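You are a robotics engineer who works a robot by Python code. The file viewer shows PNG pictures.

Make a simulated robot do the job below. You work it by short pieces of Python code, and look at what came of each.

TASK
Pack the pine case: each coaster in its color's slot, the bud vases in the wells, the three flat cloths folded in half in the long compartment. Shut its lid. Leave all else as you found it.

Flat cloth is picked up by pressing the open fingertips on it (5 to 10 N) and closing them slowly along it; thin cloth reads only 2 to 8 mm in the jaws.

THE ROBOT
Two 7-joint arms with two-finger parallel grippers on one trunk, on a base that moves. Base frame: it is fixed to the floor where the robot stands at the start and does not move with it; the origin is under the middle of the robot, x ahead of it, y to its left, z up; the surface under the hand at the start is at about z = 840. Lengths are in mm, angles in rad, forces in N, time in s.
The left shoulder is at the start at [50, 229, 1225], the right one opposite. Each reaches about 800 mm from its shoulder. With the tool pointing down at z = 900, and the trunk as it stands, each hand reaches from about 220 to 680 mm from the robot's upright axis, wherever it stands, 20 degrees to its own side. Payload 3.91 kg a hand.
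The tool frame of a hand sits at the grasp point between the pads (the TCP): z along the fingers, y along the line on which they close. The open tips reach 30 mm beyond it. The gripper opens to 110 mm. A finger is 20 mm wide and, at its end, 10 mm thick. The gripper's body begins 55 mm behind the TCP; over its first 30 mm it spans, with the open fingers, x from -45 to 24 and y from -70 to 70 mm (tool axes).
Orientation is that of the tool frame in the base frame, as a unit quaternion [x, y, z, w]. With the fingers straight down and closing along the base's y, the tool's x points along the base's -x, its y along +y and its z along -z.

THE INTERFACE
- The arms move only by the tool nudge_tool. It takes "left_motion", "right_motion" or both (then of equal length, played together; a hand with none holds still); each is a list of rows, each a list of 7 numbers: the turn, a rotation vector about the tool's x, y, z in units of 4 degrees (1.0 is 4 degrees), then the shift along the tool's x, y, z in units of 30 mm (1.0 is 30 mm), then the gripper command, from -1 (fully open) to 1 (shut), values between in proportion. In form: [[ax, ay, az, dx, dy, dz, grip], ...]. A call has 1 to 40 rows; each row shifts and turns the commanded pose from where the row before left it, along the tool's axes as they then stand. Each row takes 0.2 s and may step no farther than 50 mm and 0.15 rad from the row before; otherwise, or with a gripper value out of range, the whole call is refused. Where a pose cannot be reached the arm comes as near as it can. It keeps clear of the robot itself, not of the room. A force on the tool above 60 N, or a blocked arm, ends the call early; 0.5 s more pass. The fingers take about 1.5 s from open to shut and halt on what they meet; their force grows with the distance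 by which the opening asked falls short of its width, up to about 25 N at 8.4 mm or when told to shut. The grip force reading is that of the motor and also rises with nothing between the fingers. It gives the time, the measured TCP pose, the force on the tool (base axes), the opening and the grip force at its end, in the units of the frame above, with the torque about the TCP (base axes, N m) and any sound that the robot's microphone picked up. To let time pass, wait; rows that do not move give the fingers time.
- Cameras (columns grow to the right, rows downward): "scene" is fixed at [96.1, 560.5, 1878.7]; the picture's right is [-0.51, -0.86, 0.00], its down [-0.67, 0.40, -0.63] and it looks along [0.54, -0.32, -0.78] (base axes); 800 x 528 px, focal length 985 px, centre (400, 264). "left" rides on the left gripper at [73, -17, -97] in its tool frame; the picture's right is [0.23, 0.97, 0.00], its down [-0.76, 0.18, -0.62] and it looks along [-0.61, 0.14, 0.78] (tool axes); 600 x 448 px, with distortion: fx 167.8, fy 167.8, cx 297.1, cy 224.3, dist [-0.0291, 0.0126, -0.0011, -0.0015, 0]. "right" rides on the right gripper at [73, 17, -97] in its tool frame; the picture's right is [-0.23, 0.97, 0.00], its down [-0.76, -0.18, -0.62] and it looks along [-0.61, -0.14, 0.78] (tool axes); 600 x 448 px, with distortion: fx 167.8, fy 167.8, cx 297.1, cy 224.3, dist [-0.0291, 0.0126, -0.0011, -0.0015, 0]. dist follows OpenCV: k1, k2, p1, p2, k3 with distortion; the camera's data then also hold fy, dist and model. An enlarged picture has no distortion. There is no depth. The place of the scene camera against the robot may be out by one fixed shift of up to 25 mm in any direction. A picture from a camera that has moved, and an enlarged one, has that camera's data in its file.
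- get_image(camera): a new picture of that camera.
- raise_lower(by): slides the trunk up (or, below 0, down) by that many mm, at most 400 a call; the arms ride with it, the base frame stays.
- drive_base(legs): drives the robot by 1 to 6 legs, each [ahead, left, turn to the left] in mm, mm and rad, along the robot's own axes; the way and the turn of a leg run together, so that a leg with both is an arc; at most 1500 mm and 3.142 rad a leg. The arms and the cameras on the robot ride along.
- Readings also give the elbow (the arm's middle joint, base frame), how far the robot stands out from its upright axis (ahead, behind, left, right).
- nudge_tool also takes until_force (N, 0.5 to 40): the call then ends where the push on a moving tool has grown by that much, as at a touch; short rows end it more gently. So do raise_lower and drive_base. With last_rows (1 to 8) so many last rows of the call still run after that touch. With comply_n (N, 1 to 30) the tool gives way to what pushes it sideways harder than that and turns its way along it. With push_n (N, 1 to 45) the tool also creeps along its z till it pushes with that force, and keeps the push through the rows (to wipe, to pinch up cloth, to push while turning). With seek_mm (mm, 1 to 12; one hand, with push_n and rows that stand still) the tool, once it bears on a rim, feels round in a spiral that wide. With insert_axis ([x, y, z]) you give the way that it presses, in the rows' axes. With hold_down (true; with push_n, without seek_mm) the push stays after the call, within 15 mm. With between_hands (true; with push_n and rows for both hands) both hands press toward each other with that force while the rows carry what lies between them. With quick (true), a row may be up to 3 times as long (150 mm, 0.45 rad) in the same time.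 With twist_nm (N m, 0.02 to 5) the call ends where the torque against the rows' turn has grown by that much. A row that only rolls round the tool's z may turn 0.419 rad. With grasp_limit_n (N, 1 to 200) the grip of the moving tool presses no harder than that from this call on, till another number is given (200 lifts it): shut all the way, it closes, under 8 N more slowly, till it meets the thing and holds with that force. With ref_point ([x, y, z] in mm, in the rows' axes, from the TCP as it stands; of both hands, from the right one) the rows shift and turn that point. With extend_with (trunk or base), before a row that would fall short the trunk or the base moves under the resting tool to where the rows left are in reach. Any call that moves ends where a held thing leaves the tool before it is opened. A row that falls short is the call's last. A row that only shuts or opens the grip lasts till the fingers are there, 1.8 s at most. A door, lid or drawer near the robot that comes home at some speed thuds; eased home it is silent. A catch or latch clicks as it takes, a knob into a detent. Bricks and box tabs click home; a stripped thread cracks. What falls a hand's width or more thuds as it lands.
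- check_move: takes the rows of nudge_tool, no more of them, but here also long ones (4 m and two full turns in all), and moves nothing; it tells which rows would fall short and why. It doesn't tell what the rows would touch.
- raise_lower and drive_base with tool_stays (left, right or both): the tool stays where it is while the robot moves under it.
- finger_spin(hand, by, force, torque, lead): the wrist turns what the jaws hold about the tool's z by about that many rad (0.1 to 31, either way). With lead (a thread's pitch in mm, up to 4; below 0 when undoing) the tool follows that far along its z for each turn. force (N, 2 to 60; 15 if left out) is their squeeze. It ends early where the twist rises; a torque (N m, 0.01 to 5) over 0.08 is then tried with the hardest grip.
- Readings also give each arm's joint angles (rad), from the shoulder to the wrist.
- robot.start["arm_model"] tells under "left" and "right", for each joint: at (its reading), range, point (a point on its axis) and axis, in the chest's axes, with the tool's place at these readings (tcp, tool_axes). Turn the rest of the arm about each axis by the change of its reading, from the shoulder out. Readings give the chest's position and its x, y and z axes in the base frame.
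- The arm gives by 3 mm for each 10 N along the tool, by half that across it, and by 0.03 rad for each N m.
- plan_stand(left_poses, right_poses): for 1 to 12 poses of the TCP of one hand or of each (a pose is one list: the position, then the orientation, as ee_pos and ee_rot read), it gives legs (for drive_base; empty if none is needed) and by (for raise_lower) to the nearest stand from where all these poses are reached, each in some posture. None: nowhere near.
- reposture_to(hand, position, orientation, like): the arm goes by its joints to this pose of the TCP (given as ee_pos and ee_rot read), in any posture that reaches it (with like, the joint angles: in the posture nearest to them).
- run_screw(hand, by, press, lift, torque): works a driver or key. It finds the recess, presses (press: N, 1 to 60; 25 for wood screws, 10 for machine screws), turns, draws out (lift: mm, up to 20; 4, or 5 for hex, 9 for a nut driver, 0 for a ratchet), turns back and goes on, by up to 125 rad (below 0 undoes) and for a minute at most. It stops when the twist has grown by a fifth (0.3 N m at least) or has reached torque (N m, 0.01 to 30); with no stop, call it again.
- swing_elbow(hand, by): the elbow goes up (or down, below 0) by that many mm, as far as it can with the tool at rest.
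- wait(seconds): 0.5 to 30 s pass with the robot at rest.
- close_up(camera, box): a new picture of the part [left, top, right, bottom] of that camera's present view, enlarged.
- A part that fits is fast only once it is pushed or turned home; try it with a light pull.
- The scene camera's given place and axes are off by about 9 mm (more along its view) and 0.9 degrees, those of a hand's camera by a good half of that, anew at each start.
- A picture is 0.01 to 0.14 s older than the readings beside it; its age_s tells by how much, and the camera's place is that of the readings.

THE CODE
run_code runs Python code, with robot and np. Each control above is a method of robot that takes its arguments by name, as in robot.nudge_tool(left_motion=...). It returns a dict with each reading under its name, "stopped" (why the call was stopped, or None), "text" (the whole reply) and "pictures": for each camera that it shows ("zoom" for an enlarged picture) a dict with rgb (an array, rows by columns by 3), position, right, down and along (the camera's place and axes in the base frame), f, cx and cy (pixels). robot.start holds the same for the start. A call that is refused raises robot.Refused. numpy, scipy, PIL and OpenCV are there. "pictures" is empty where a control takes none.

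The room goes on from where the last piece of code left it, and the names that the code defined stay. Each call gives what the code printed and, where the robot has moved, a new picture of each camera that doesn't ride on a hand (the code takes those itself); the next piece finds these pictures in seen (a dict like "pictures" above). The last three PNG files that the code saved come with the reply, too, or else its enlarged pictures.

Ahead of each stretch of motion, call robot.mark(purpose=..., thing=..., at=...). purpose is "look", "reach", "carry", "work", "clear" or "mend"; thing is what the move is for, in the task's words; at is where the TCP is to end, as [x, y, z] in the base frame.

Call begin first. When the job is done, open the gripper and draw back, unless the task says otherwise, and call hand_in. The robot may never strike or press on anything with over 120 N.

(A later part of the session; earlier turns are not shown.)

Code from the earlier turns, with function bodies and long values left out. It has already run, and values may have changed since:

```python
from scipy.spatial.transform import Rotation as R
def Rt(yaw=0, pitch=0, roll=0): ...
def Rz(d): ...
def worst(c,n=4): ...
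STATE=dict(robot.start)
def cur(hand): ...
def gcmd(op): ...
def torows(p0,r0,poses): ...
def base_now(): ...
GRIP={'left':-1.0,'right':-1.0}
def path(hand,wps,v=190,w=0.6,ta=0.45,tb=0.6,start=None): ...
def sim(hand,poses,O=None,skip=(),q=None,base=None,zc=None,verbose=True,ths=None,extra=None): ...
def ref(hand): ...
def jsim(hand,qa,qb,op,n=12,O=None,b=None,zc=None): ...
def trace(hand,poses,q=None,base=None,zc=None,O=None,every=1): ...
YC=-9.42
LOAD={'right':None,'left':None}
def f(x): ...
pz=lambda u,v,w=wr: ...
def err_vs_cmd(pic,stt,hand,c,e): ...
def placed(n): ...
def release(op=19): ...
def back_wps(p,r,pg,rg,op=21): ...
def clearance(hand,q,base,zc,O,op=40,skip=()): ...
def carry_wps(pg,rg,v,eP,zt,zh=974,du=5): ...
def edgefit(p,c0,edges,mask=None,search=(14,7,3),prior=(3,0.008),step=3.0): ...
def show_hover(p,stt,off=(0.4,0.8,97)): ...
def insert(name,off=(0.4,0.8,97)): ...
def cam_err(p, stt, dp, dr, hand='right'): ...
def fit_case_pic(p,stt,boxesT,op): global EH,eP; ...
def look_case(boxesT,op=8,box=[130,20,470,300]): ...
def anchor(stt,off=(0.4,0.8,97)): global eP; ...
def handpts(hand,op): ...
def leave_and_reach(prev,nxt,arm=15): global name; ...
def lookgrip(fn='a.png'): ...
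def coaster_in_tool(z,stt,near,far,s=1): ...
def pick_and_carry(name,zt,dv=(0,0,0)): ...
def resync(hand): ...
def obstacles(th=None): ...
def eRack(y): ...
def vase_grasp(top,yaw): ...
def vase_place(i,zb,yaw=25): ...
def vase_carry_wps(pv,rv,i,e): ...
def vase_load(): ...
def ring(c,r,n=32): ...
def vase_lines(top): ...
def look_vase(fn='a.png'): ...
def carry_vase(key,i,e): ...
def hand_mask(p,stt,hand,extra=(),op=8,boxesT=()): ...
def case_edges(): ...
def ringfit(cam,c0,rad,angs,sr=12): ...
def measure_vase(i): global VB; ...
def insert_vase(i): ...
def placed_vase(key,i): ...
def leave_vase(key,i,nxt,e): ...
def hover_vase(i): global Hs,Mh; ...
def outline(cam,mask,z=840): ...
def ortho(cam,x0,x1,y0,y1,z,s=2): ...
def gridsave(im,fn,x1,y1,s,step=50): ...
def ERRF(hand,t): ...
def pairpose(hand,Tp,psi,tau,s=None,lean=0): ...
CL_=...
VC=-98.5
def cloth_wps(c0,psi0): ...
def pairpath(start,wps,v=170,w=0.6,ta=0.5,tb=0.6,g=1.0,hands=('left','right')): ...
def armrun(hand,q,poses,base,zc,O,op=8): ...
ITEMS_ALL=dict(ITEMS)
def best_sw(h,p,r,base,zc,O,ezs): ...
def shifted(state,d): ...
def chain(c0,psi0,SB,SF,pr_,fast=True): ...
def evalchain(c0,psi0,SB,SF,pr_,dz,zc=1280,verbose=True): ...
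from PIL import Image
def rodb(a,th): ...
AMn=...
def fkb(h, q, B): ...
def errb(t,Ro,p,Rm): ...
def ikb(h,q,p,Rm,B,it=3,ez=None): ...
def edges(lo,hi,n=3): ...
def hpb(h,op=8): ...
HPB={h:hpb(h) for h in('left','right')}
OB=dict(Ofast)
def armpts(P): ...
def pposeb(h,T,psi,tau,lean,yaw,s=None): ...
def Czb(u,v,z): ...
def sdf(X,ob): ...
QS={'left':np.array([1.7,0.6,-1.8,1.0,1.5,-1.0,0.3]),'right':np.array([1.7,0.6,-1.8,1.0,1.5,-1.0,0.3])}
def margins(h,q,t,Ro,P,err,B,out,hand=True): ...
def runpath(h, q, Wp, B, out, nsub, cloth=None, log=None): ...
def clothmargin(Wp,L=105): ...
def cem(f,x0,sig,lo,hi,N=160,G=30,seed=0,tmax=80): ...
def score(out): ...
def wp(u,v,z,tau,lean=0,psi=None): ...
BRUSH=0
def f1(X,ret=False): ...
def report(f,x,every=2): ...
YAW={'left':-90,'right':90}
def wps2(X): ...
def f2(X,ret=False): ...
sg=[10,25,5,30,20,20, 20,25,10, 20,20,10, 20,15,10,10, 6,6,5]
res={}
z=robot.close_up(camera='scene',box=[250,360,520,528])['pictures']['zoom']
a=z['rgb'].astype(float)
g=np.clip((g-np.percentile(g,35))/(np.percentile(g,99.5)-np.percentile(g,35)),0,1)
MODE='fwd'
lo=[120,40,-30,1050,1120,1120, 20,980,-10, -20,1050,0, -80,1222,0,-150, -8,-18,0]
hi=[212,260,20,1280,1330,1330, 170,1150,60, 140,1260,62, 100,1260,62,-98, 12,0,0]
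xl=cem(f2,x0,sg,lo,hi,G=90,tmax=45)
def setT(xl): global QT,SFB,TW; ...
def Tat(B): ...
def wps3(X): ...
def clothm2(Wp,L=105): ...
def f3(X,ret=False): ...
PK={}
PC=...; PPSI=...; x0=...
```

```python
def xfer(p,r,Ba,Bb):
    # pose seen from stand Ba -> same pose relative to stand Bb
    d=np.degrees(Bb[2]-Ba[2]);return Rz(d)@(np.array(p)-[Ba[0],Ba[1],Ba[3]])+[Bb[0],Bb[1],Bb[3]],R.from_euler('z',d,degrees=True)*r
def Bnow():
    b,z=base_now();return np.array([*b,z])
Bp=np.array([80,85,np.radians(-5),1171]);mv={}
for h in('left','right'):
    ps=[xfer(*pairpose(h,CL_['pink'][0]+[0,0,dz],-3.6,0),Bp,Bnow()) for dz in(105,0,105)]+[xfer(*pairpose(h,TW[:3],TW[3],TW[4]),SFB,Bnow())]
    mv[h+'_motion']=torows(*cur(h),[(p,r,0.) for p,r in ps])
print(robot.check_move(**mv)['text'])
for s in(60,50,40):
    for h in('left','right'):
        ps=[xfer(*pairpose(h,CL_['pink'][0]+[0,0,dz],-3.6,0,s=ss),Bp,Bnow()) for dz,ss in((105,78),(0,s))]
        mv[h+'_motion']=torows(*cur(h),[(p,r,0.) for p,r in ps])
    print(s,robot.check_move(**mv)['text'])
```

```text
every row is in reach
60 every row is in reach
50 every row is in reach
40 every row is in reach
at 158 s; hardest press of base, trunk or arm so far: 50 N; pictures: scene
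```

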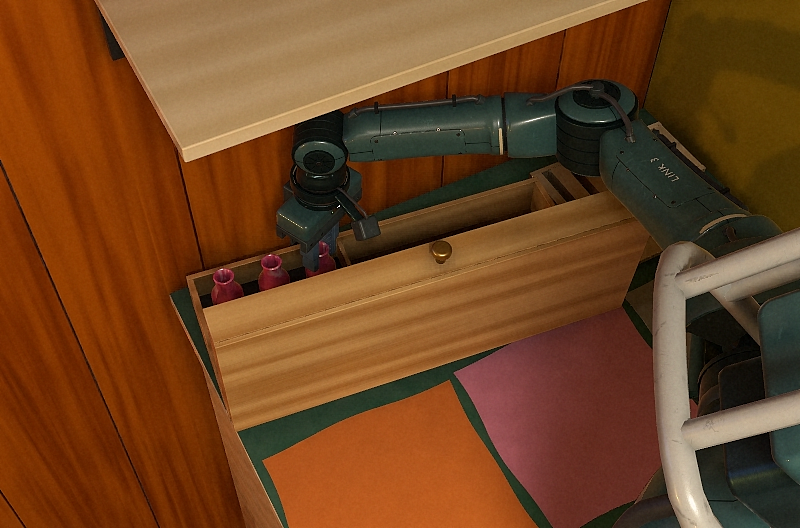

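```python
def margins(h,q,t,Ro,P,err,B,out,hand=True):
    def put(k,v): out[h[0]+k]=np.minimum(out.get(h[0]+k,1e9),v)
    X,rad=armpts(P);X=X.astype(np.float32);rg=AMn[h]['rg'];rad=np.r_[[45]*5,58,46,43,40,38,37,36,36,36,36,36,44]
    put('shelf',(sdf(X,OB['shelf'])-rad).min(1)-35);put('lid',(np.minimum(sdf(X,OB['lidF']),sdf(X,OB['knob']))-rad).min(1)-28)
    put('wall',(np.minimum(sdf(X,OB['rightwall']),sdf(X,OB['backwall']))-rad).min(1)-35)
    m=np.minimum(q-rg[:,0],rg[:,1]-q);m[:,3]=np.minimum(q[:,3]-0.25,rg[3,1]-q[:,3]);put('lim',(m.min(1)-0.3)*150);put('err',40-20*err)
    Y=(X[:,5:]-B[:,None,[0,1,3]])@rodb([0,0,1],B[:,2]);d=np.abs(Y)-[130,160,450];d=np.linalg.norm(np.maximum(d,0),axis=-1)-rad[5:]
    put('self',d.min(1)-30)
    if hand:
        H=(HPB[h]@Ro.transpose(0,2,1)+t[:,None]).astype(np.float32)
        put('hlid',np.minimum(np.minimum(sdf(H,OB['lidF']),sdf(H,OB['lid'])),sdf(H,OB['knob'])).min(1)-18);put('hshelf',sdf(H[:,60:],OB['shelf']).min(1)-25)
def wps2(X):
    o=np.ones(len(X));ln=0*o
    return np.stack([wp(45*o,VC,862,X[:,16],ln),wp(162*o,VC,950,X[:,17],ln),wp(X[:,6],VC-4,X[:,7],X[:,8],ln),wp(X[:,9],(VC+X[:,15])/2-8,X[:,10],X[:,11],ln),wp(X[:,12],X[:,15],X[:,13],X[:,14],ln)],1)
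MODE='back'
lo=[120,40,-30,1050,1120,1120, 20,990,-10, -20,1050,0, -80,1205,0,-150, -25,0,0];hi=[210,260,20,1280,1330,1330, 170,1150,60, 140,1260,60, 100,1260,60,-140, -10,35,0]
x0=[205,80,-7,1165,1205,1180, 140,1020,30, 105,1150,56, 30,1208,58,-142, -17,16,0]
xl=cem(f2,x0,sg,lo,hi,G=110,tmax=60);report(f2,xl,2);setT(xl)
```

```text
gens 110 best -20.3
[210, 40, -8, 1178, 1201, 1168, 148, 1011, 33, 119, 1147, 60, 82, 1205, 60, -140, -19, 18, 0]
[(-12, 'llid'), (-8, 'lhshelf'), (-3, 'lshelf'), (-2, 'rlid'), (3, 'llim'), (7, 'rlim'), (7, 'rshelf'), (10, 'rwall'), (15, 'lhlid'), (15, 'rhshelf')]
  l uvz [ 45. -98.] 862.0 tau -19.0 q [ 1.69  0.45 -2.14  1.31  2.05 -1.35 -0.9 ] elb [ 593.  337. 1201.] wr [ 774.  136. 1070.]
  l uvz [162. -98.] 950.0 tau 18.0 q [ 1.93  0.52 -2.18  1.49  1.67 -0.98 -0.65] elb [ 574.  358. 1264.] wr [ 752.  140. 1159.]
  l uvz [ 153. -101.] 991.0 tau 28.0 q [ 2.06  0.58 -2.23  1.71  1.46 -0.91 -0.42] elb [ 555.  380. 1293.] wr [ 708.  144. 1184.]
  l uvz [ 139. -111.] 1056.0 tau 42.0 q [ 2.22  0.64 -2.24  1.95  1.19 -0.93 -0.13] elb [ 528.  399. 1325.] wr [ 649.  144. 1219.]
  l uvz [ 119. -127.] 1147.0 tau 60.0 q [ 2.37  0.67 -2.2   2.15  0.91 -1.06  0.13] elb [ 501.  411. 1351.] wr [ 585.  138. 1257.]
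  l uvz [  94. -136.] 1186.0 tau 60.0 q [ 2.48  0.68 -2.14  2.18  1.06 -1.1   0.08] elb [ 481.  414. 1371.] wr [ 559.  134. 1296.]
  r uvz [ 45. -98.] 862.0 tau -19.0 q [ 1.57 -0.04 -2.    0.94  2.1  -1.42 -0.68] elb [ 536. -207. 1168.] wr [ 749.  -18. 1070.]
  r uvz [162. -98.] 950.0 tau 18.0 q [ 1.85 -0.01 -2.11  1.16  1.76 -1.07 -0.42] elb [ 526. -218. 1254.] wr [ 726.  -14. 1159.]
  r uvz [ 153. -101.] 991.0 tau 28.0 q [ 2.01  0.03 -2.16  1.4   1.61 -0.99 -0.18] elb [ 510. -228. 1299.] wr [ 682.   -9. 1184.]
  r uvz [ 139. -111.] 1056.0 tau 42.0 q [ 2.23  0.06 -2.21  1.67  1.4  -0.96  0.13] elb [ 477. -233. 1357.] wr [ 623.   -9. 1219.]
  r uvz [ 119. -127.] 1147.0 tau 60.0 q [ 2.46  0.1  -2.21  1.91  1.16 -1.04  0.42] elb [ 427. -237. 1411.] wr [ 559.  -16. 1257.]
  r uvz [  94. -136.] 1186.0 tau 60.0 q [ 2.57  0.16 -2.16  1.96  1.27 -1.06  0.34] elb [ 397. -252. 1431.] wr [ 533.  -20. 1296.]
at 158 s; hardest press of base, trunk or arm so far: 50 N; pictures: none, as the robot has not moved
```

```python
xl=np.array([208,45,-8,1178,1206,1176, 148,1011,33, 115,1142,59, 50,1203,60,-142, -18,18,0.]);report(f2,xl,4);setT(xl)
def clothm2(Wp,L=108):
    s=np.linspace(0,1,8)[None,None,:,None];X=(Wp[:,:-1,None,:4]*(1-s)+Wp[:,1:,None,:4]*s).reshape(len(Wp),-1,4);a=np.radians(X[...,3]);d=np.stack([-np.sin(a),np.cos(a),0*a],-1)
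    Y=np.concatenate([X[...,:3]+d*k-[0,0,L] for k in np.linspace(-125,125,11)],1)
    return np.minimum(np.minimum(sdf(Y,OB['lid']),sdf(Y,OB['lidF'])),sdf(Y,OB['knob'])-3).min(1)
def f3(X,ret=False):
    N=len(X);B,Wp=wps3(X);out={};logs={}
    for h in('left','right'):
        q=np.tile(QT[h],(N,1));logs[h]=[]
        for s in(0,0.33,0.66):
            Bs=B*(1-s)+SFB*s;t,Ro,P,A=fkb(h,q,Bs);margins(h,q,t,Ro,P,np.zeros(N),Bs,out,False)
        q=runpath(h,q,Wp,B,out,[4,4,2],log=logs[h] if ret else None)
        t,Ro,P,A=fkb(h,q,B);H=HPB[h]@Ro.transpose(0,2,1)+t[:,None];out[h[0]+'hwall']=sdf(H,OB['rightwall']).min(1)-15
    out['cloth']=2*clothm2(Wp[:,:3])-5
    out['knob']=3*clothm2(np.stack([Tat(B*(1-s)+SFB*s) for s in np.linspace(0,1,5)],1))-5
    out['door']=B[:,1]+342-360
    s=score(out)-0.02*np.linalg.norm(B[:,:2]-SFB[:2],axis=1)-0.1*np.abs(X[:,2]-np.degrees(SFB[2]))-0.02*np.abs(X[:,3:8]).sum(1)
    if ret: return out,logs
    return s
PPS={'pink':-3.6,'orange':-3.6,'grey':-93.6}
for nm,x0 in(('pink',[60,60,-8]),('orange',[60,80,0]),('grey',[70,150,-50])):
    PC,PPSI=CL_[nm][0],PPS[nm]
    PK[nm]=cem(f3,x0+[0]*5,[30,30,8,25,25,25,8,8],[-100,0,-90,-150,-150,-150,-40,-40],[190,450,40,150,150,150,40,40],N=100,G=45,tmax=20);print(nm);report(f3,PK[nm],3)
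```

```text
[208, 45, -8, 1178, 1206, 1176, 148, 1011, 33, 115, 1142, 59, 50, 1203, 60, -142, -18, 18, 0]
[(-11, 'llid'), (-9, 'llim'), (-8, 'rlim'), (-7, 'lshelf'), (-4, 'lhshelf'), (-2, 'rlid'), (6, 'rshelf'), (12, 'lhlid'), (16, 'rhlid'), (21, 'rhshelf')]
  l uvz [ 45. -98.] 862.0 tau -18.0 q [ 1.71  0.42 -2.18  1.3   2.08 -1.33 -0.91] elb [ 591.  335. 1206.] wr [ 772.  136. 1071.]
  l uvz [ 153. -101.] 991.0 tau 28.0 q [ 2.09  0.53 -2.28  1.68  1.52 -0.87 -0.43] elb [ 553.  373. 1303.] wr [ 708.  144. 1185.]
  l uvz [ 115. -128.] 1142.0 tau 59.0 q [ 2.42  0.61 -2.26  2.14  0.94 -1.01  0.18] elb [ 494.  402. 1368.] wr [ 583.  138. 1255.]
  r uvz [ 45. -98.] 862.0 tau -18.0 q [ 1.59 -0.03 -2.05  0.97  2.14 -1.38 -0.68] elb [ 536. -205. 1176.] wr [ 746.  -17. 1071.]
  r uvz [ 153. -101.] 991.0 tau 28.0 q [ 2.04  0.02 -2.21  1.41  1.67 -0.95 -0.19] elb [ 506. -220. 1308.] wr [ 683.  -10. 1185.]
  r uvz [ 115. -128.] 1142.0 tau 59.0 q [ 2.51  0.08 -2.28  1.93  1.19 -0.97  0.44] elb [ 416. -224. 1421.] wr [ 557.  -16. 1255.]
gens 45 best -21.2
pink
[66, 96, -13, 0, 0, 0, 0, 0]
[(-9, 'llim'), (-8, 'rlim'), (-1, 'rhlid'), (3, 'rlid'), (7, 'knob'), (7, 'rwall'), (13, 'lhlid'), (18, 'llid'), (22, 'rself'), (39, 'cloth')]
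  l uvz [-101. -155.] 1171.0 tau 52.0 q [ 2.6   0.6  -2.16  2.25  1.29 -1.11  0.12] elb [ 343.  435. 1399.] wr [ 385.  153. 1305.]
  l uvz [-120. -162.] 1074.0 tau 30.0 q [ 2.42  0.52 -2.18  2.15  1.58 -1.09  0.02] elb [ 382.  405. 1378.] wr [ 422.  129. 1265.]
  l uvz [-138. -168.] 977.0 tau 7.0 q [ 2.16  0.47 -2.2   1.97  1.82 -1.07 -0.13] elb [ 429.  378. 1326.] wr [ 478.  112. 1195.]
  l uvz [-144. -171.] 840.0 tau 0.0 q [ 1.85  0.37 -2.33  1.82  1.71 -0.89 -0.11] elb [ 466.  341. 1247.] wr [ 498.  108. 1060.]
  r uvz [-101. -155.] 1171.0 tau 52.0 q [ 2.67  0.21 -2.17  2.09  1.45 -1.    0.29] elb [ 201. -218. 1446.] wr [ 351.    1. 1305.]
  r uvz [-120. -162.] 1074.0 tau 30.0 q [ 2.45  0.26 -2.19  2.    1.7  -0.93 -0.03] elb [ 250. -246. 1404.] wr [ 398.  -25. 1265.]
  r uvz [-138. -168.] 977.0 tau 7.0 q [ 2.15  0.26 -2.2   1.8   1.95 -1.   -0.41] elb [ 306. -258. 1334.] wr [ 464.  -43. 1195.]
  r uvz [-144. -171.] 840.0 tau 0.0 q [ 1.84  0.16 -2.33  1.63  1.88 -0.87 -0.48] elb [ 351. -238. 1248.] wr [ 488.  -47. 1060.]
gens 45 best -27.3
orange
[24, 84, 9, 0, 0, 0, 2, -4]
[(-17, 'knob'), (-9, 'llim'), (-8, 'rlim'), (22, 'rself'), (29, 'rhlid'), (34, 'rlid'), (39, 'lerr'), (39, 'rerr'), (45, 'lhlid'), (49, 'rwall')]
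  l uvz [-176.   13.] 1171.0 tau 52.0 q [ 2.59  0.66 -2.19  2.23  1.3  -1.05  0.01] elb [ 152.  516. 1389.] wr [ 312.  274. 1307.]
  l uvz [-176.   46.] 1074.0 tau 26.0 q [ 2.39  0.67 -2.26  1.98  1.68 -1.01 -0.47] elb [ 190.  524. 1353.] wr [ 394.  319. 1271.]
  l uvz [-176.   79.] 977.0 tau 7.0 q [ 2.1   0.61 -2.27  1.65  1.92 -1.1  -0.92] elb [ 244.  516. 1299.] wr [ 479.  360. 1196.]
  l uvz [-176.   90.] 840.0 tau 0.0 q [ 1.78  0.5  -2.33  1.42  1.9  -0.97 -1.04] elb [ 289.  495. 1223.] wr [ 509.  370. 1060.]
  r uvz [-176.   13.] 1171.0 tau 52.0 q [ 2.65  0.15 -2.15  2.01  1.5  -1.02  0.28] elb [ 267. -141. 1445.] wr [ 330.  119. 1307.]
  r uvz [-176.   46.] 1074.0 tau 26.0 q [ 2.34  0.07 -2.13  1.7   1.85 -1.06 -0.04] elb [ 337. -105. 1386.] wr [ 406.  164. 1271.]
  r uvz [-176.   79.] 977.0 tau 7.0 q [ 2.02 -0.04 -2.13  1.36  2.06 -1.15 -0.19] elb [ 384.  -62. 1302.] wr [ 475.  204. 1196.]
  r uvz [-176.   90.] 840.0 tau 0.0 q [ 1.7  -0.14 -2.23  1.12  2.03 -1.04 -0.26] elb [ 399.  -29. 1204.] wr [ 499.  215. 1060.]
gens 45 best -23.9
grey
[22, 135, -48, 0, 0, 0, 0, 0]
[(-9, 'llim'), (-8, 'rlim'), (8, 'knob'), (11, 'llid'), (14, 'rwall'), (22, 'rself'), (26, 'lerr'), (35, 'lshelf'), (38, 'lhlid'), (38, 'rerr')]
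  l uvz [-209. -410.] 1171.0 tau 52.0 q [ 2.56  0.69 -2.2   2.19  1.26 -0.97 -0.08] elb [ 462.  263. 1380.] wr [ 355.   -8. 1305.]
  l uvz [-167. -419.] 1074.0 tau 30.0 q [ 2.27  0.63 -2.23  1.75  1.79 -0.85 -0.97] elb [ 492.  209. 1334.] wr [ 469.  -83. 1265.]
  l uvz [-126. -428.] 977.0 tau 7.0 q [ 1.88  0.33 -2.15  1.05  2.09 -1.2  -1.7 ] elb [ 482.   92. 1257.] wr [ 546. -196. 1196.]
  l uvz [-112. -431.] 840.0 tau 0.0 q [ 1.51  0.08 -2.17  0.49  2.09 -1.24 -2.01] elb [ 437.   24. 1147.] wr [ 560. -237. 1060.]
  r uvz [-209. -410.] 1171.0 tau 52.0 q [ 2.65  0.11 -2.16  1.98  1.53 -1.07  0.33] elb [ -25. -182. 1446.] wr [ 227.  -96. 1305.]
  r uvz [-167. -419.] 1074.0 tau 30.0 q [ 2.34 -0.03 -2.17  1.61  1.87 -1.17  0.25] elb [  57. -207. 1386.] wr [ 321. -132. 1265.]
  r uvz [-126. -428.] 977.0 tau 7.0 q [ 1.99 -0.09 -2.17  1.19  2.1  -1.22  0.2 ] elb [ 108. -237. 1292.] wr [ 390. -201. 1195.]
  r uvz [-112. -431.] 840.0 tau 0.0 q [ 1.66 -0.16 -2.25  0.95  2.09 -1.08  0.17] elb [ 134. -238. 1192.] wr [ 404. -227. 1060.]
at 158 s; hardest press of base, trunk or arm so far: 50 N; pictures: none, as the robot has not moved
```

```python
PC,PPSI=CL_['pink'][0],-3.6
PK['pink']=np.array([62,92,-12,0,0,0,0,0.]);out,logs=f3(np.array([PK['pink']]),True);print(sorted([(int(v[0]),k) for k,v in out.items()])[:8])
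QH={h:logs[h][7][1] for h in logs};print({h:(logs[h][7][0].round(),QH[h].round(2)) for h in QH})
B0=Bnow();p0,r0=cur('right');q0=np.array(STATE['right_joint angles'])
vax=Rz(YC)[:,1]
def rot4(yaw,tau): return R.from_rotvec(-np.radians(tau)[:,None]*vax)*R.from_euler('z',np.asarray(yaw)[:,None],degrees=True)*Rt(0)
OB['lidL']=obstacles()['lidL']
def f4(X,ret=False):
    N=len(X);B=np.tile(B0,(N,1));o=np.ones(N);out={};h='right';log=[]
    W=[np.c_[o[:,None]*(p0+[0,0,0]),25*o,3*o],np.c_[o[:,None]*(p0+[-2,0,45]),25*o,3*o]]+[X[:,5*k:5*k+5] for k in range(3)];q=np.tile(q0,(N,1));L=0
    for k in range(4):
        L=L+np.linalg.norm((W[k+1]-W[k])*[1,1,1,2,2],axis=1)
        for s in np.arange(1,5)/4:
            w=W[k]*(1-s)+W[k+1]*s;q,t,Ro,P,err=ikb(h,q,w[:,:3],rot4(w[:,3],w[:,4]).as_matrix(),B,2)
            if k>0: margins(h,q,t,Ro,P,err,B,out)
            log.append((t[0].round(),w[0,3:].round(),q[0].round(2),P[0,3].round()))
    qa=q
    for s in np.arange(1,7)/6:
        q=qa*(1-s)+QH[h]*s;t2,Ro,P,A=fkb(h,q,B);o2={};margins(h,q,t2,Ro,P,0*o,B,o2);L=L+np.linalg.norm(t2-t,axis=1);t=t2
        for k,v in o2.items(): out['j'+k]=np.minimum(out.get('j'+k,1e9),v-(30 if k in('rhlid','rshelf','rlid') else 0))
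        log.append((t[0].round(),'joint',q[0].round(2),P[0,3].round()))
    if ret: return out,log
    return np.minimum(score(out),12)-0.02*L
x0=[810,250,1060,35,30, 720,300,1150,50,58, 560,340,1150,80,40]
xe=cem(f4,x0,[25,30,20,12,8]*3,[400,0,990,-20,-10]*3,[860,600,1260,150,75]*3,N=120,G=70,tmax=40)
out,log=f4(np.array([xe]),True);print(xe.round());print(sorted([(int(v[0]),k) for k,v in out.items()])[:8])
for l in log[3:]: print(*l)
```

```text
[(-9, 'llim'), (-8, 'rlim'), (-1, 'rhlid'), (3, 'rlid'), (7, 'knob'), (7, 'rwall'), (13, 'lhlid'), (18, 'llid')]
{'left': (array([493.,  30., 945.,  -4.,   0.,   0.]), array([ 2.06,  0.45, -2.21,  1.88,  1.91, -1.08, -0.22])), 'right': (array([493.,  30., 945.,  -4.,   0.,   0.]), array([ 2.04,  0.24, -2.2 ,  1.69,  2.02, -1.06, -0.54]))}
gens 70 best -88.3
[736. 298. 991.  26.  11. 620. 385. 995.  29.  25. 524. 455. 994.  34.  41.]
[(-78, 'jrshelf'), (-41, 'rlim'), (-25, 'rlid'), (-19, 'rhlid'), (-18, 'jrlim'), (-14, 'jrlid'), (16, 'jrhlid'), (39, 'rerr')]
[821. 234. 988.] [25.  3.] [ 1.36  0.98 -1.38  1.27  1.41 -1.53  0.62] [ 645.  -15. 1188.]
[800. 250. 989.] [25.  5.] [ 1.36  0.98 -1.39  1.37  1.37 -1.53  0.72] [ 645.  -14. 1188.]
[778. 266. 990.] [26.  7.] [ 1.36  0.97 -1.41  1.46  1.33 -1.53  0.82] [ 646.  -10. 1187.]
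[757. 282. 991.] [26.  9.] [ 1.37  0.94 -1.42  1.53  1.29 -1.55  0.92] [ 647.   -2. 1186.]
[736. 298. 991.] [26. 11.] [ 1.37  0.91 -1.43  1.6   1.25 -1.57  1.01] [ 648.    8. 1185.]
[707. 320. 992.] [27. 15.] [ 1.38  0.85 -1.46  1.67  1.19 -1.6   1.13] [ 648.   27. 1184.]
[678. 341. 993.] [28. 18.] [ 1.39  0.77 -1.48  1.72  1.13 -1.65  1.23] [ 647.   52. 1182.]
[649. 363. 994.] [29. 22.] [ 1.4   0.67 -1.51  1.75  1.08 -1.71  1.33] [ 644.   81. 1181.]
[620. 385. 995.] [29. 25.] [ 1.4   0.57 -1.54  1.75  1.04 -1.77  1.42] [ 636.  113. 1179.]
[596. 402. 995.] [31. 29.] [ 1.41  0.46 -1.57  1.74  1.   -1.83  1.48] [ 626.  143. 1178.]
[572. 420. 995.] [32. 33.] [ 1.42  0.36 -1.61  1.7   0.97 -1.88  1.52] [ 612.  173. 1177.]
[548. 437. 994.] [33. 37.] [ 1.42  0.24 -1.64  1.65  0.94 -1.93  1.56] [ 594.  203. 1177.]
[524. 455. 994.] [34. 41.] [ 1.42  0.13 -1.68  1.58  0.92 -1.98  1.58] [ 572.  232. 1176.]
[519. 455. 990.] joint [ 1.52  0.15 -1.76  1.6   1.11 -1.83  1.23] [ 578.  229. 1206.]
[513. 451. 989.] joint [ 1.63  0.17 -1.85  1.62  1.29 -1.67  0.87] [ 582.  225. 1236.]
[507. 444. 990.] joint [ 1.73  0.18 -1.94  1.63  1.47 -1.52  0.52] [ 584.  218. 1265.]
[501. 439. 996.] joint [ 1.83  0.2  -2.03  1.65  1.66 -1.37  0.17] [ 584.  209. 1295.]
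[ 496.  436. 1006.] joint [ 1.93  0.22 -2.12  1.67  1.84 -1.21 -0.18] [ 582.  198. 1323.]
[ 494.  438. 1021.] joint [ 2.04  0.24 -2.2   1.69  2.02 -1.06 -0.54] [ 578.  185. 1350.]
at 158 s; hardest press of base, trunk or arm so far: 50 N; pictures: none, as the robot has not moved
```

```python
def arcB(Ba,Bb,s):
    # stands along one leg (arc), Ba,Bb (N,4)
    f=Bb[:,2]-Ba[:,2];f=np.where(np.abs(f)<1e-4,1e-4,f);d=(Bb[:,0]-Ba[:,0])+1j*(Bb[:,1]-Ba[:,1]);z=d*(np.exp(1j*f*s)-1)/(np.exp(1j*f)-1)
    return np.c_[Ba[:,0]+z.real,Ba[:,1]+z.imag,Ba[:,2]+f*s,Ba[:,3]*(1-s)+Bb[:,3]*s]
OB['lidsolid']=(OB['lid'][0],OB['lid'][1],[1.5,-251,0],[191.5,251,49])
def marg1(h,q,t,Ro,P,err,B,out,tag=''):
    o2={};margins(h,q,t,Ro,P,err,B,o2);H=(HPB[h]@Ro.transpose(0,2,1)+t[:,None]).astype(np.float32)
    o2[h[0]+'hlid']=np.minimum(o2[h[0]+'hlid'],sdf(H,OB['lidsolid']).min(1)-25);o2[h[0]+'hwall']=np.minimum(sdf(H,OB['rightwall']),sdf(H,OB['backwall'])).min(1)-25
    for k,v in o2.items(): out[tag+k]=np.minimum(out.get(tag+k,1e9),v)
Bp=np.array([62,92,np.radians(-12),B0[3]])
def f5(X,ret=False):
    N=len(X);B=np.tile(B0,(N,1));o=np.ones(N);out={};h='right';log=[]
    W=[np.c_[o[:,None]*(p0+[0,0,0]),25*o,3*o],np.c_[o[:,None]*(p0+[-2,0,45]),25*o,3*o],np.c_[X[:,0:2],X[:,2],X[:,3],3*o]];q=np.tile(q0,(N,1));L=0
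    for k in range(2):
        L=L+np.linalg.norm((W[k+1]-W[k])*[1,1,1,1,1],axis=1);n=(2,8)[k]
        for s in np.arange(1,n+1)/n:
            w=W[k]*(1-s)+W[k+1]*s;q,t,Ro,P,err=ikb(h,q,w[:,:3],rot4(w[:,3],w[:,4]).as_matrix(),B,2)
            if k>0: marg1(h,q,t,Ro,P,err,B,out)
            log.append((t[0].round(),w[0,3:].round(),q[0].round(2),P[0,3].round()))
    qa=q;Pp=X[:,4:7];Mp=rot4(X[:,7],0*o).as_matrix();qb,_,_,_,err=ikb(h,np.tile([2.1,0.5,-2.1,1.9,1.7,-1.1,-0.3],(N,1)),Pp,Mp,B,10,ez=X[:,8]);out['perr']=40-20*err
    for s in np.arange(1,7)/6:
        q=qa*(1-s)+qb*s;t2,Ro,P,A=fkb(h,q,B);marg1(h,q,t2,Ro,P,0*o,B,out,'j');L=L+np.linalg.norm(t2-t,axis=1);t=t2;out['jlow']=np.minimum(out.get('jlow',1e9),t[:,2]-965)
        log.append((t[0].round(),'joint',q[0].round(2),P[0,3].round()))
    for s in np.arange(1,7)/6:
        Bs=arcB(B,np.tile(Bp,(N,1)),s);q,t,Ro,P,err=ikb(h,q,Pp,Mp,Bs,3);marg1(h,q,t,Ro,P,err,Bs,out,'d');log.append((t[0].round(),'drive',q[0].round(2),P[0,3].round()))
    ph,rh=pairpose(h,CL_['pink'][0]+[0,0,105+46],-3.6,0);L=L+np.linalg.norm(Pp-ph,axis=1)+np.abs(X[:,7]-86.4)
    for s in np.arange(1,5)/4:
        q,t,Ro,P,err=ikb(h,q,Pp*(1-s)+ph*s,rot4(X[:,7]*(1-s)+86.4*s,0*o).as_matrix(),Bs,3);marg1(h,q,t,Ro,P,err,Bs,out,'h');log.append((t[0].round(),'hover',q[0].round(2),P[0,3].round()))
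    dq=np.linalg.norm(q-QH[h],axis=1)
    if ret: return out,log
    return np.minimum(score(out),12)-0.02*L-100*dq
x0=[750,-130,1000,45, 580,-200,1020,70,1380]
xe=cem(f5,x0,[20,30,15,12,20,20,15,10,30],[600,-330,985,-20,400,-330,985,0,1200],[860,100,1100,120,700,0,1150,120,1500],N=100,G=40,tmax=40)
out,log=f5(np.array([xe]),True);print(xe.round());print(sorted([(int(v[0]),k) for k,v in out.items()])[:8])
for l in log[1:]: print(*l)
print(QH['right'].round(2))
```

```text
gens 40 best -243.5
[ 768.   99. 1093.   -2.  650.    0. 1150.    1. 1399.]
[(-226, 'jrlim'), (-141, 'drlim'), (-82, 'jrshelf'), (-79, 'drshelf'), (-46, 'hrshelf'), (-43, 'hrhlid'), (-28, 'drerr'), (-21, 'rshelf')]
[821. 234. 988.] [25.  3.] [ 1.36  0.98 -1.38  1.27  1.41 -1.53  0.62] [ 645.  -15. 1188.]
[ 814.  217. 1001.] [22.  3.] [ 1.37  1.05 -1.37  1.35  1.42 -1.55  0.69] [ 642.  -35. 1193.]
[ 808.  200. 1014.] [18.  3.] [ 1.38  1.11 -1.36  1.42  1.43 -1.58  0.76] [ 638.  -53. 1198.]
[ 801.  183. 1027.] [15.  3.] [ 1.39  1.17 -1.35  1.48  1.45 -1.6   0.82] [ 633.  -70. 1203.]
[ 794.  167. 1041.] [11.  3.] [ 1.41  1.23 -1.34  1.54  1.46 -1.63  0.89] [ 627.  -87. 1208.]
[ 788.  150. 1054.] [8. 3.] [ 1.42  1.28 -1.32  1.6   1.48 -1.66  0.94] [ 621. -103. 1213.]
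[ 781.  133. 1067.] [4. 3.] [ 1.44  1.34 -1.31  1.64  1.5  -1.69  0.99] [ 613. -118. 1217.]
[ 775.  116. 1080.] [1. 3.] [ 1.45  1.39 -1.29  1.68  1.52 -1.72  1.04] [ 605. -132. 1221.]
[ 768.   99. 1093.] [-2.  3.] [ 1.47  1.44 -1.28  1.72  1.54 -1.75  1.09] [ 596. -145. 1224.]
[ 736.  155. 1097.] joint [ 1.85  1.34 -1.69  1.79  1.64 -1.68  1.04] [ 611. -120. 1246.]
[ 708.  178. 1109.] joint [ 2.22  1.24 -2.11  1.86  1.73 -1.61  1.  ] [ 613. -105. 1286.]
[ 693.  166. 1124.] joint [ 2.6   1.14 -2.53  1.92  1.83 -1.54  0.95] [ 596. -106. 1335.]
[ 686.  123. 1140.] joint [ 2.97  1.04 -2.94  1.99  1.93 -1.48  0.9 ] [ 559. -126. 1379.]
[ 675.   61. 1153.] joint [ 3.35  0.94 -3.36  2.06  2.03 -1.41  0.86] [ 505. -162. 1404.]
[ 650.    0. 1150.] joint [ 3.73  0.84 -3.78  2.12  2.13 -1.34  0.81] [ 439. -206. 1399.]
[ 650.    0. 1150.] drive [ 3.25  1.04 -3.21  2.01  2.08 -1.4   0.94] [ 465. -234. 1381.]
[ 649.   -0. 1150.] drive [ 2.73  0.87 -2.76  1.84  2.17 -1.31  0.9 ] [ 458. -223. 1406.]
[ 650.    0. 1150.] drive [ 2.46  0.61 -2.53  1.61  2.28 -1.27  0.8 ] [ 441. -203. 1415.]
[ 650.   -0. 1150.] drive [ 2.27  0.35 -2.39  1.33  2.35 -1.32  0.7 ] [ 419. -182. 1402.]
[ 650.   -0. 1150.] drive [ 2.1   0.07 -2.28  0.96  2.39 -1.42  0.56] [ 393. -153. 1370.]
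[ 646.    0. 1150.] drive [ 1.84 -0.38 -2.25  0.16  2.37 -1.7   0.28] [ 360.  -74. 1286.]
[ 609.  -12. 1118.] hover [ 2.02 -0.09 -2.21  0.89  2.35 -1.4   0.16] [ 349. -157. 1346.]
[ 569.  -24. 1086.] hover [ 2.05  0.04 -2.19  1.23  2.26 -1.25 -0.06] [ 338. -198. 1357.]
[ 528.  -36. 1053.] hover [ 2.05  0.15 -2.19  1.48  2.15 -1.14 -0.3 ] [ 330. -230. 1357.]
[ 488.  -47. 1021.] hover [ 2.04  0.24 -2.2   1.69  2.03 -1.06 -0.54] [ 323. -256. 1350.]
[ 2.04  0.24 -2.2   1.69  2.02 -1.06 -0.54]
at 158 s; hardest press of base, trunk or arm so far: 50 N; pictures: none, as the robot has not moved
```

```python
Bp2=Bp.copy();Bp2[3]=1178
def f5(X,ret=False):
    N=len(X);B=np.tile(B0,(N,1));o=np.ones(N);out={};h='right';log=[]
    W=[np.c_[o[:,None]*(p0+[0,0,0]),25*o,3*o],np.c_[o[:,None]*(p0+[-2,0,45]),25*o,3*o],np.c_[X[:,0:4],3*o],np.c_[X[:,4:8],0*o]];q=np.tile(q0,(N,1));L=0
    for k in range(3):
        L=L+np.linalg.norm((W[k+1]-W[k]),axis=1);n=(2,8,6)[k]
        for s in np.arange(1,n+1)/n:
            w=W[k]*(1-s)+W[k+1]*s;q,t,Ro,P,err=ikb(h,q,w[:,:3],rot4(w[:,3],w[:,4]).as_matrix(),B,2)
            if k>0: marg1(h,q,t,Ro,P,err,B,out)
            log.append((t[0].round(),w[0,3:].round(),q[0].round(2),P[0,3].round()))
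    Pp,Mp=t,Ro;e0=P[:,3,2]
    for s in(0.33,0.66,1):
        q,t,Ro,P,err=ikb(h,q,Pp,Mp,B,3,ez=e0+s*X[:,8]);marg1(h,q,t,Ro,P,err,B,out,'s');log.append((t[0].round(),'swing',q[0].round(2),P[0,3].round()))
    for s in np.arange(1,7)/6:
        Bs=arcB(B,np.tile(Bp,(N,1)),s);q,t,Ro,P,err=ikb(h,q,Pp,Mp,Bs,3);marg1(h,q,t,Ro,P,err,Bs,out,'d');log.append((t[0].round(),'drive',q[0].round(2),P[0,3].round()))
    qa=q
    for s in np.arange(1,7)/6:
        q=qa*(1-s)+QH[h]*s;t2,Ro,P,A=fkb(h,q,Bs);marg1(h,q,t2,Ro,P,0*o,Bs,out,'j');L=L+np.linalg.norm(t2-t,axis=1);t=t2;out['jlow']=np.minimum(out.get('jlow',1e9),t[:,2]-930)
        log.append((t[0].round(),'joint',q[0].round(2),P[0,3].round()))
    if ret: return out,log
    return np.minimum(score(out),12)-0.02*L-SWP*np.abs(X[:,8])
for SWP,smax in((0.02,200),(0.02,0)):
    x0=[740,-190,1000,45, 580,-200,1000,60,min(smax,80)]
    xe=cem(f5,x0,[20,30,15,12,20,20,15,10,30],[600,-330,985,-20,400,-330,940,0,0],[860,-120,1100,120,700,-120,1150,120,smax],N=100,G=35,tmax=30)
    out,log=f5(np.array([xe]),True);print(xe.round());print(sorted([(int(v[0]),k) for k,v in out.items()])[:8])
    for l in log[1::2]: print(*l)
```

```text
gens 35 best -64.0
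[ 677. -120.  985.   57.  662. -120.  943.   48.    0.]
[(-43, 'jrhlid'), (-41, 'drwall'), (-21, 'drlim'), (-11, 'drhlid'), (-10, 'rhlid'), (-10, 'srhlid'), (8, 'rwall'), (9, 'jrlim')]
[821. 234. 988.] [25.  3.] [ 1.36  0.98 -1.38  1.27  1.41 -1.53  0.62] [ 645.  -15. 1188.]
[785. 145. 987.] [33.  3.] [ 1.3   1.3  -1.38  1.6   1.45 -1.48  0.51] [ 617. -108. 1200.]
[749.  57. 987.] [41.  3.] [ 1.24  1.6  -1.4   1.83  1.49 -1.39  0.31] [ 566. -183. 1224.]
[713. -32. 986.] [49.  3.] [ 1.21  1.9  -1.47  1.97  1.54 -1.28  0.02] [ 498. -235. 1254.]
[ 677. -120.  985.] [57.  3.] [ 1.2   2.16 -1.57  2.    1.59 -1.17 -0.37] [ 426. -263. 1280.]
[ 672. -120.  971.] [54.  2.] [ 1.2   2.15 -1.61  2.    1.59 -1.14 -0.31] [ 429. -262. 1279.]
[ 667. -120.  957.] [51.  1.] [ 1.19  2.14 -1.65  1.99  1.58 -1.11 -0.26] [ 433. -261. 1277.]
[ 662. -120.  943.] [48.  0.] [ 1.19  2.12 -1.7   1.99  1.58 -1.08 -0.21] [ 437. -260. 1276.]
[ 662. -120.  943.] swing [ 1.19  2.12 -1.7   1.99  1.58 -1.08 -0.21] [ 437. -260. 1276.]
[ 662. -120.  943.] drive [ 1.19  1.81 -1.56  1.93  1.52 -1.2  -0.09] [ 444. -295. 1244.]
[ 662. -120.  943.] drive [ 1.26  1.14 -1.44  1.62  1.43 -1.42 -0.07] [ 437. -313. 1181.]
[ 662. -120.  943.] drive [ 1.35  0.43 -1.46  1.03  1.39 -1.48 -0.29] [ 397. -259. 1163.]
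[676. -85. 993.] joint [ 1.5   0.   -1.59  0.62  1.5  -1.39 -0.59] [ 370. -188. 1202.]
[ 640.  -33. 1040.] joint [ 1.72  0.1  -1.83  1.05  1.71 -1.26 -0.57] [ 362. -217. 1263.]
[ 548.  -30. 1032.] joint [ 1.93  0.19 -2.08  1.47  1.92 -1.12 -0.55] [ 340. -244. 1323.]
gens 35 best -64.1
[ 696. -120.  995.   46.  662. -120.  945.   49.    0.]
[(-43, 'jrhlid'), (-40, 'drwall'), (-21, 'drlim'), (-10, 'drhlid'), (-10, 'rhlid'), (-10, 'srhlid'), (9, 'jrlim'), (10, 'jrwall')]
[821. 234. 988.] [25.  3.] [ 1.36  0.98 -1.38  1.27  1.41 -1.53  0.62] [ 645.  -15. 1188.]
[790. 145. 990.] [30.  3.] [ 1.3   1.29 -1.38  1.58  1.45 -1.49  0.55] [ 618. -106. 1200.]
[758.  57. 991.] [35.  3.] [ 1.25  1.59 -1.39  1.8   1.5  -1.41  0.38] [ 569. -179. 1222.]
[727. -32. 993.] [41.  3.] [ 1.22  1.87 -1.45  1.91  1.55 -1.31  0.13] [ 505. -232. 1251.]
[ 696. -120.  995.] [46.  3.] [ 1.22  2.12 -1.53  1.94  1.61 -1.22 -0.2 ] [ 437. -260. 1274.]
[ 685. -120.  978.] [47.  2.] [ 1.21  2.13 -1.59  1.96  1.6  -1.18 -0.21] [ 435. -261. 1274.]
[ 674. -120.  961.] [48.  1.] [ 1.21  2.13 -1.64  1.97  1.59 -1.13 -0.21] [ 435. -261. 1274.]
[ 662. -120.  945.] [49.  0.] [ 1.2   2.12 -1.7   1.99  1.57 -1.09 -0.22] [ 436. -261. 1274.]
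[ 662. -120.  945.] swing [ 1.2   2.12 -1.7   1.99  1.57 -1.09 -0.22] [ 436. -261. 1274.]
[ 662. -120.  945.] drive [ 1.2   1.81 -1.57  1.93  1.52 -1.2  -0.1 ] [ 444. -295. 1243.]
[ 662. -120.  945.] drive [ 1.27  1.14 -1.46  1.62  1.44 -1.42 -0.08] [ 437. -313. 1182.]
[ 662. -120.  945.] drive [ 1.36  0.43 -1.47  1.03  1.4  -1.48 -0.3 ] [ 398. -259. 1165.]
[676. -86. 994.] joint [ 1.51  0.   -1.6   0.62  1.51 -1.39 -0.6 ] [ 370. -187. 1203.]
[ 640.  -33. 1040.] joint [ 1.72  0.1  -1.84  1.05  1.72 -1.26 -0.57] [ 362. -217. 1264.]
[ 548.  -31. 1032.] joint [ 1.93  0.19 -2.08  1.47  1.92 -1.12 -0.55] [ 340. -244. 1323.]
at 158 s; hardest press of base, trunk or arm so far: 50 N; pictures: none, as the robot has not moved
```

```python
def rot6(w): return R.from_rotvec(np.radians(np.c_[w[:,5],-w[:,4],0*w[:,4]]))*R.from_euler('z',w[:,3:4],degrees=True)*Rt(0)
def f6(X,ret=False):
    N=len(X);B=np.tile(B0,(N,1));o=np.ones(N);out={};h='right';log=[]
    W=[np.c_[o[:,None]*(p0+[0,0,0]),25*o,3.5*o,1.5*o],np.c_[o[:,None]*(p0+[-2,0,45]),25*o,3.5*o,1.5*o]]+[X[:,6*k:6*k+6] for k in range(2)];q=np.tile(q0,(N,1));L=0
    for k in range(3):
        L=L+np.linalg.norm((W[k+1]-W[k])*[1,1,1,2,2,2],axis=1);n=(2,6,8)[k]
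        for s in np.arange(1,n+1)/n:
            w=W[k]*(1-s)+W[k+1]*s;q,t,Ro,P,err=ikb(h,q,w[:,:3],rot6(w).as_matrix(),B,2)
            if k>0: marg1(h,q,t,Ro,P,err,B,out)
            log.append((t[0].round(),w[0,3:].round(),q[0].round(2),P[0,3].round()))
    for s in np.arange(1,9)/8:
        Bs=arcB(B,np.tile(Bp,(N,1)),s);t,Ro,P,A=fkb(h,q,Bs);marg1(h,q,t,Ro,P,0*o,Bs,out,'d');log.append((t[0].round(),'drive',q[0].round(2),P[0,3].round()))
    qa=q
    for s in np.arange(1,7)/6:
        q=qa*(1-s)+QH[h]*s;t2,Ro,P,A=fkb(h,q,Bs);marg1(h,q,t2,Ro,P,0*o,Bs,out,'j');L=L+np.linalg.norm(t2-t,axis=1);t=t2;out['jlow']=np.minimum(out.get('jlow',1e9),t[:,2]-930)
        log.append((t[0].round(),'joint',q[0].round(2),P[0,3].round()))
    if ret: return out,log
    return np.minimum(score(out),12)-0.02*L
x0=[810,330,1130,30,40,45, 600,360,1160,40,35,45]
xe=cem(f6,x0,[25,30,15,15,10,10]*2,[400,0,1080,-40,-30,-30]*2,[860,600,1260,150,75,75]*2,N=120,G=60,tmax=60)
out,log=f6(np.array([xe]),True);print(xe.round());print(sorted([(int(v[0]),k) for k,v in out.items()])[:8])
for l in log[1::2]: print(*l)
for sw in(0,60,120):
    out,log=f5(np.array([[730,-190,1000,45,540,-190,1000,70,sw]],float),True);print(sw,sorted([(int(v[0]),k) for k,v in out.items()])[:6])
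for l in log[9::2]: print(*l)
```

```text
gens 60 best -28.5
[ 715.  348. 1155.   21.   -2.   67.  435.  529. 1145.   18.   23.   40.]
[(-7, 'jrhlid'), (9, 'jrlim'), (10, 'jrwall'), (10, 'rhlid'), (12, 'rlim'), (14, 'drhlid'), (14, 'rshelf'), (17, 'drwall')]
[821. 234. 988.] [25.  4.  2.] [ 1.35  1.01 -1.37  1.29  1.41 -1.49  0.62] [ 644.  -22. 1187.]
[ 786.  272. 1044.] [24.  2. 23.] [ 1.31  1.14 -1.23  1.51  1.61 -1.29  0.7 ] [ 634.  -65. 1193.]
[ 750.  310. 1100.] [22. -0. 45.] [ 1.24  1.24 -1.12  1.68  1.81 -0.99  0.73] [ 623.  -93. 1193.]
[ 715.  348. 1155.] [21. -2. 67.] [ 1.14  1.27 -1.03  1.81  2.   -0.63  0.68] [ 617. -105. 1188.]
[ 645.  393. 1153.] [20.  4. 60.] [ 1.33  1.16 -1.2   2.03  1.37 -0.7   1.36] [ 634.  -68. 1196.]
[ 575.  439. 1150.] [19. 10. 54.] [ 1.42  0.9  -1.27  2.13  1.   -1.01  1.78] [ 649.   11. 1198.]
[ 505.  484. 1148.] [18. 17. 47.] [ 1.51  0.56 -1.34  2.09  0.85 -1.34  2.  ] [ 639.  116. 1211.]
[ 435.  529. 1145.] [18. 23. 40.] [ 1.59  0.21 -1.42  1.92  0.84 -1.58  2.12] [ 590.  214. 1232.]
[ 503.  423. 1145.] drive [ 1.59  0.21 -1.42  1.92  0.84 -1.58  2.12] [ 577.   80. 1232.]
[ 544.  303. 1145.] drive [ 1.59  0.21 -1.42  1.92  0.84 -1.58  2.12] [ 531.  -48. 1232.]
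[ 553.  177. 1145.] drive [ 1.59  0.21 -1.42  1.92  0.84 -1.58  2.12] [ 455. -160. 1232.]
[ 532.   52. 1145.] drive [ 1.59  0.21 -1.42  1.92  0.84 -1.58  2.12] [ 354. -250. 1232.]
[ 509.   35. 1073.] joint [ 1.74  0.22 -1.68  1.84  1.23 -1.41  1.24] [ 350. -252. 1273.]
[ 489.   -4. 1031.] joint [ 1.89  0.23 -1.94  1.76  1.63 -1.23  0.35] [ 339. -254. 1312.]
[ 488.  -47. 1021.] joint [ 2.04  0.24 -2.2   1.69  2.02 -1.06 -0.54] [ 323. -256. 1350.]
0 [(-123, 'drwall'), (-70, 'jrwall'), (-60, 'rlim'), (-60, 'srlim'), (-32, 'jrhlid'), (-12, 'drlim')]
60 [(-120, 'drwall'), (-60, 'rlim'), (-58, 'srlim'), (-54, 'jrwall'), (-26, 'jrhlid'), (-21, 'drlim')]
120 [(-167, 'drerr'), (-135, 'jrwall'), (-99, 'drwall'), (-74, 'jrhwall'), (-65, 'drlim'), (-60, 'rlim')]
[ 730. -190. 1000.] [45.  3.] [ 1.24  2.11 -1.55  1.67  1.69 -1.24 -0.46] [ 440. -260. 1270.]
[ 667. -190. 1000.] [53.  2.] [ 1.24  2.29 -1.6   1.89  1.68 -1.21 -0.56] [ 387. -271. 1285.]
[ 603. -190. 1000.] [62.  1.] [ 1.24  2.47 -1.65  2.09  1.65 -1.19 -0.71] [ 331. -271. 1297.]
[ 540. -190. 1000.] [70.  0.] [ 1.24  2.67 -1.71  2.25  1.63 -1.16 -0.89] [ 273. -261. 1308.]
[ 540. -190. 1000.] swing [ 0.88  2.62 -1.7   2.25  1.8  -0.84 -0.95] [ 317. -233. 1387.]
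[ 540. -190. 1000.] drive [ 0.46  2.42 -1.32  2.28  1.92 -0.66 -0.81] [ 359. -249. 1423.]
[ 540. -190. 1000.] drive [-0.08  1.9  -0.25  2.12  1.69 -1.13 -0.44] [ 332. -367. 1317.]
[ 540. -190. 1000.] drive [-1.01  2.43  0.65  1.73  1.96 -1.02 -0.55] [ 325. -336. 1340.]
[ 463. -454. 1104.] joint [-0.63  2.29  0.3   1.5   2.05 -1.07 -0.65] [ 151. -395. 1382.]
[ 379. -428.  952.] joint [ 0.44  1.47 -0.7   1.58  2.04 -1.07 -0.61] [  31. -450. 1191.]
[487. -59. 996.] joint [ 1.5   0.65 -1.7   1.65  2.03 -1.06 -0.56] [ 280. -364. 1204.]
at 158 s; hardest press of base, trunk or arm so far: 50 N; pictures: none, as the robot has not moved
```

```python
print(list(ITEMS_ALL), LOAD, GRIP, ERRF('right',np.zeros(3)))
def r6(*w): return rot6(np.array([[0,0,0,*w]],float))[0]
pc,rc=ref('right');print(pc,(r6(25,3.5,1.5)*rc.inv()).magnitude())
ITEMS={k:v for k,v in ITEMS_ALL.items() if k.startswith('v') or k in('c_red',)};LOAD['right']=None
ex=path('right',[(pc+[-2,0,52],rc,None,22),(np.array([728,335,1158.]),r6(22,2,62),gcmd(56),70),(np.array([470,490,1150.]),r6(22,22,40),None,0)],v=200,w=0.7,start=(pc,rc,gcmd(43)))
sk={('finger','v3'),('finger','v3n')}
q=trace('right',ex,every=2);qe,W,E=sim('right',ex,skip=sk)
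Ob=obstacles()
for s in np.linspace(0,1,7):
    Bs=arcB(B0[None],Bp[None],s)[0]
    print(Bs.round(2),[worst(clearance(h,qq,Bs[:3],Bs[3],Ob,op),2) for h,qq,op in(('left',np.array(STATE['left_joint angles']),110),('right',qe,56))])
jsim('right',qe,QH['right'],56,7,b=Bp[:3],zc=Bp[3]);jsim('left',np.array(STATE['left_joint angles']),QH['left'],80,8,b=Bp[:3],zc=Bp[3])
```

```text
['rack', 'c_green', 'c_black', 'c_white', 'c_red', 'c_blue', 'c_yellow', 'v1', 'v1n', 'v2', 'v2n', 'v3', 'v3n'] {'right': None, 'left': None} {'left': -1.0, 'right': 1.0} [ 0.  0. -3.]
[823.41  233.72  941.994] 0.016498535724204993
0 [823. 234. 951.] [ 642.  -21. 1175.] [ 1.28  1.   -1.39  1.27  1.4  -1.4   0.61] [('finger-v3n', 4), ('finger-v3', 16), ('finger-v2n', 17)]
2 [ 813.  243. 1009.] [ 642.  -37. 1191.] [ 1.35  1.06 -1.33  1.37  1.46 -1.45  0.65] [('elbow-lidF', 43), ('finger-v3n', 44), ('cam-lidF', 47)]
4 [ 789.  268. 1050.] [ 634.  -66. 1196.] [ 1.33  1.15 -1.24  1.52  1.59 -1.3   0.7 ] [('cam-lidF', 37), ('elbow-lidF', 47), ('elbow-lidR', 47)]
6 [ 767.  293. 1090.] [ 626.  -88. 1197.] [ 1.29  1.23 -1.16  1.65  1.71 -1.1   0.73] [('cam-lidF', 43), ('cam-knob', 45), ('elbow-lidF', 48)]
8 [ 737.  323. 1132.] [ 619. -103. 1198.] [ 1.24  1.28 -1.1   1.78  1.79 -0.86  0.78] [('wrist-shelf', 51), ('elbow-lidF', 51), ('elbow-lidR', 51)]
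10 [ 680.  363. 1156.] [ 626.  -89. 1198.] [ 1.29  1.23 -1.13  1.98  1.51 -0.75  1.14] [('finger-lidF', 16), ('body-lidF', 41), ('wrist-shelf', 42)]
12 [ 616.  402. 1155.] [ 643.  -35. 1197.] [ 1.37  1.05 -1.19  2.12  1.14 -0.97  1.55] [('finger-lid', 17), ('finger-lidF', 17), ('finger-lidL', 30)]
14 [ 552.  441. 1153.] [ 650.   49. 1203.] [ 1.45  0.78 -1.25  2.16  0.95 -1.26  1.79] [('elbow-lidF', 53), ('finger-lid', 61), ('finger-lidF', 61)]
16 [ 493.  476. 1151.] [ 632.  136. 1217.] [ 1.53  0.49 -1.33  2.1   0.88 -1.5   1.95] [('elbow-knob', 43), ('upper-knob', 53), ('fore-knob', 53)]
18 [ 470.  490. 1150.] [ 619.  168. 1224.] [ 1.56  0.38 -1.36  2.05  0.88 -1.57  1.99] [('elbow-knob', 45), ('upper-knob', 55), ('fore-knob', 55)]
sim 19 rows q [ 1.56  0.38 -1.36  2.05  0.88 -1.57  1.99] elb [ 619.  168. 1224.] err 0.0 lim 0.35 [('finger-lidF', 15), ('finger-v2n', 17), ('finger-div', 17), ('finger-lid', 17), ('finger-caseF', 20)]
[ 143.6   158.1     0.78 1223.8 ] [[('finger-table', 339), ('body-table', 390)], [('elbow-knob', 45), ('upper-knob', 55)]]
[ 135.23  141.92    0.62 1223.8 ] [[('finger-table', 281), ('body-table', 340)], [('elbow-shelf', 61), ('fore-shelf', 70)]]
[ 124.31  127.34    0.45 1223.8 ] [[('finger-table', 231), ('body-table', 297)], [('finger-lid', 55), ('finger-lidF', 55)]]
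[ 111.15  114.75    0.29 1223.8 ] [[('finger-table', 192), ('finger-lid', 233)], [('finger-lid', 35), ('finger-lidF', 35)]]
[  96.1   104.48    0.12 1223.8 ] [[('body-lid', 151), ('body-lidF', 151)], [('finger-lid', 28), ('finger-lidF', 28)]]
[  79.56   96.83   -0.04 1223.8 ] [[('body-lid', 71), ('body-lidF', 71)], [('finger-lid', 30), ('finger-lidF', 30)]]
[  62.     92.     -0.21 1223.8 ] [[('body-lid', 21), ('body-lidF', 21)], [('elbow-rightwall', 2), ('upper-rightwall', 12)]]
   [ 519.    1. 1150.] [ 331. -300. 1224.] [('elbow-rightwall', 2), ('upper-rightwall', 12), ('fore-rightwall', 12)]
   [ 507.   11. 1111.] [ 334. -292. 1245.] [('elbow-rightwall', 9), ('upper-rightwall', 19), ('fore-rightwall', 19)]
   [ 495.    9. 1077.] [ 336. -285. 1266.] [('elbow-rightwall', 16), ('upper-rightwall', 26), ('fore-rightwall', 26)]
   [ 485.    1. 1051.] [ 335. -278. 1287.] [('elbow-rightwall', 24), ('upper-rightwall', 34), ('fore-rightwall', 34)]
   [ 479.  -13. 1033.] [ 333. -271. 1308.] [('elbow-rightwall', 31), ('body-lid', 36), ('body-lidF', 36)]
   [ 480.  -29. 1023.] [ 329. -264. 1329.] [('body-lid', 29), ('body-lidF', 29), ('body-lidR', 33)]
   [ 488.  -47. 1021.] [ 323. -256. 1350.] [('body-lid', 16), ('body-lidF', 16), ('body-lidR', 16)]
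   [ 566.  394. 1024.] [ 323.  560. 1154.] [('body-lid', 21), ('body-lidF', 21), ('body-lidL', 27)]
   [ 571.  315. 1019.] [ 355.  536. 1154.] [('body-lid', 0), ('body-lidF', 0), ('finger-lid', 25)]
   [ 564.  241. 1021.] [ 385.  510. 1166.] [('body-lidF', -2), ('body-lid', -2), ('finger-lid', 8)]
   [ 547.  180. 1025.] [ 412.  482. 1188.] [('body-lidF', -2), ('body-lid', -1), ('finger-lid', 3)]
   [ 527.  134. 1028.] [ 432.  453. 1219.] [('body-lid', 3), ('body-lidF', 3), ('finger-lid', 9)]
   [ 508.  108. 1026.] [ 444.  424. 1258.] [('body-lid', 15), ('body-lidF', 15), ('finger-lid', 20)]
   [ 497.   99. 1023.] [ 446.  396. 1301.] [('body-lid', 26), ('body-lidF', 26), ('finger-lid', 29)]
   [ 498.  108. 1021.] [ 437.  370. 1346.] [('body-lid', 31), ('body-lidF', 31), ('finger-lid', 32)]
at 158 s; hardest press of base, trunk or arm so far: 50 N; pictures: none, as the robot has not moved
```

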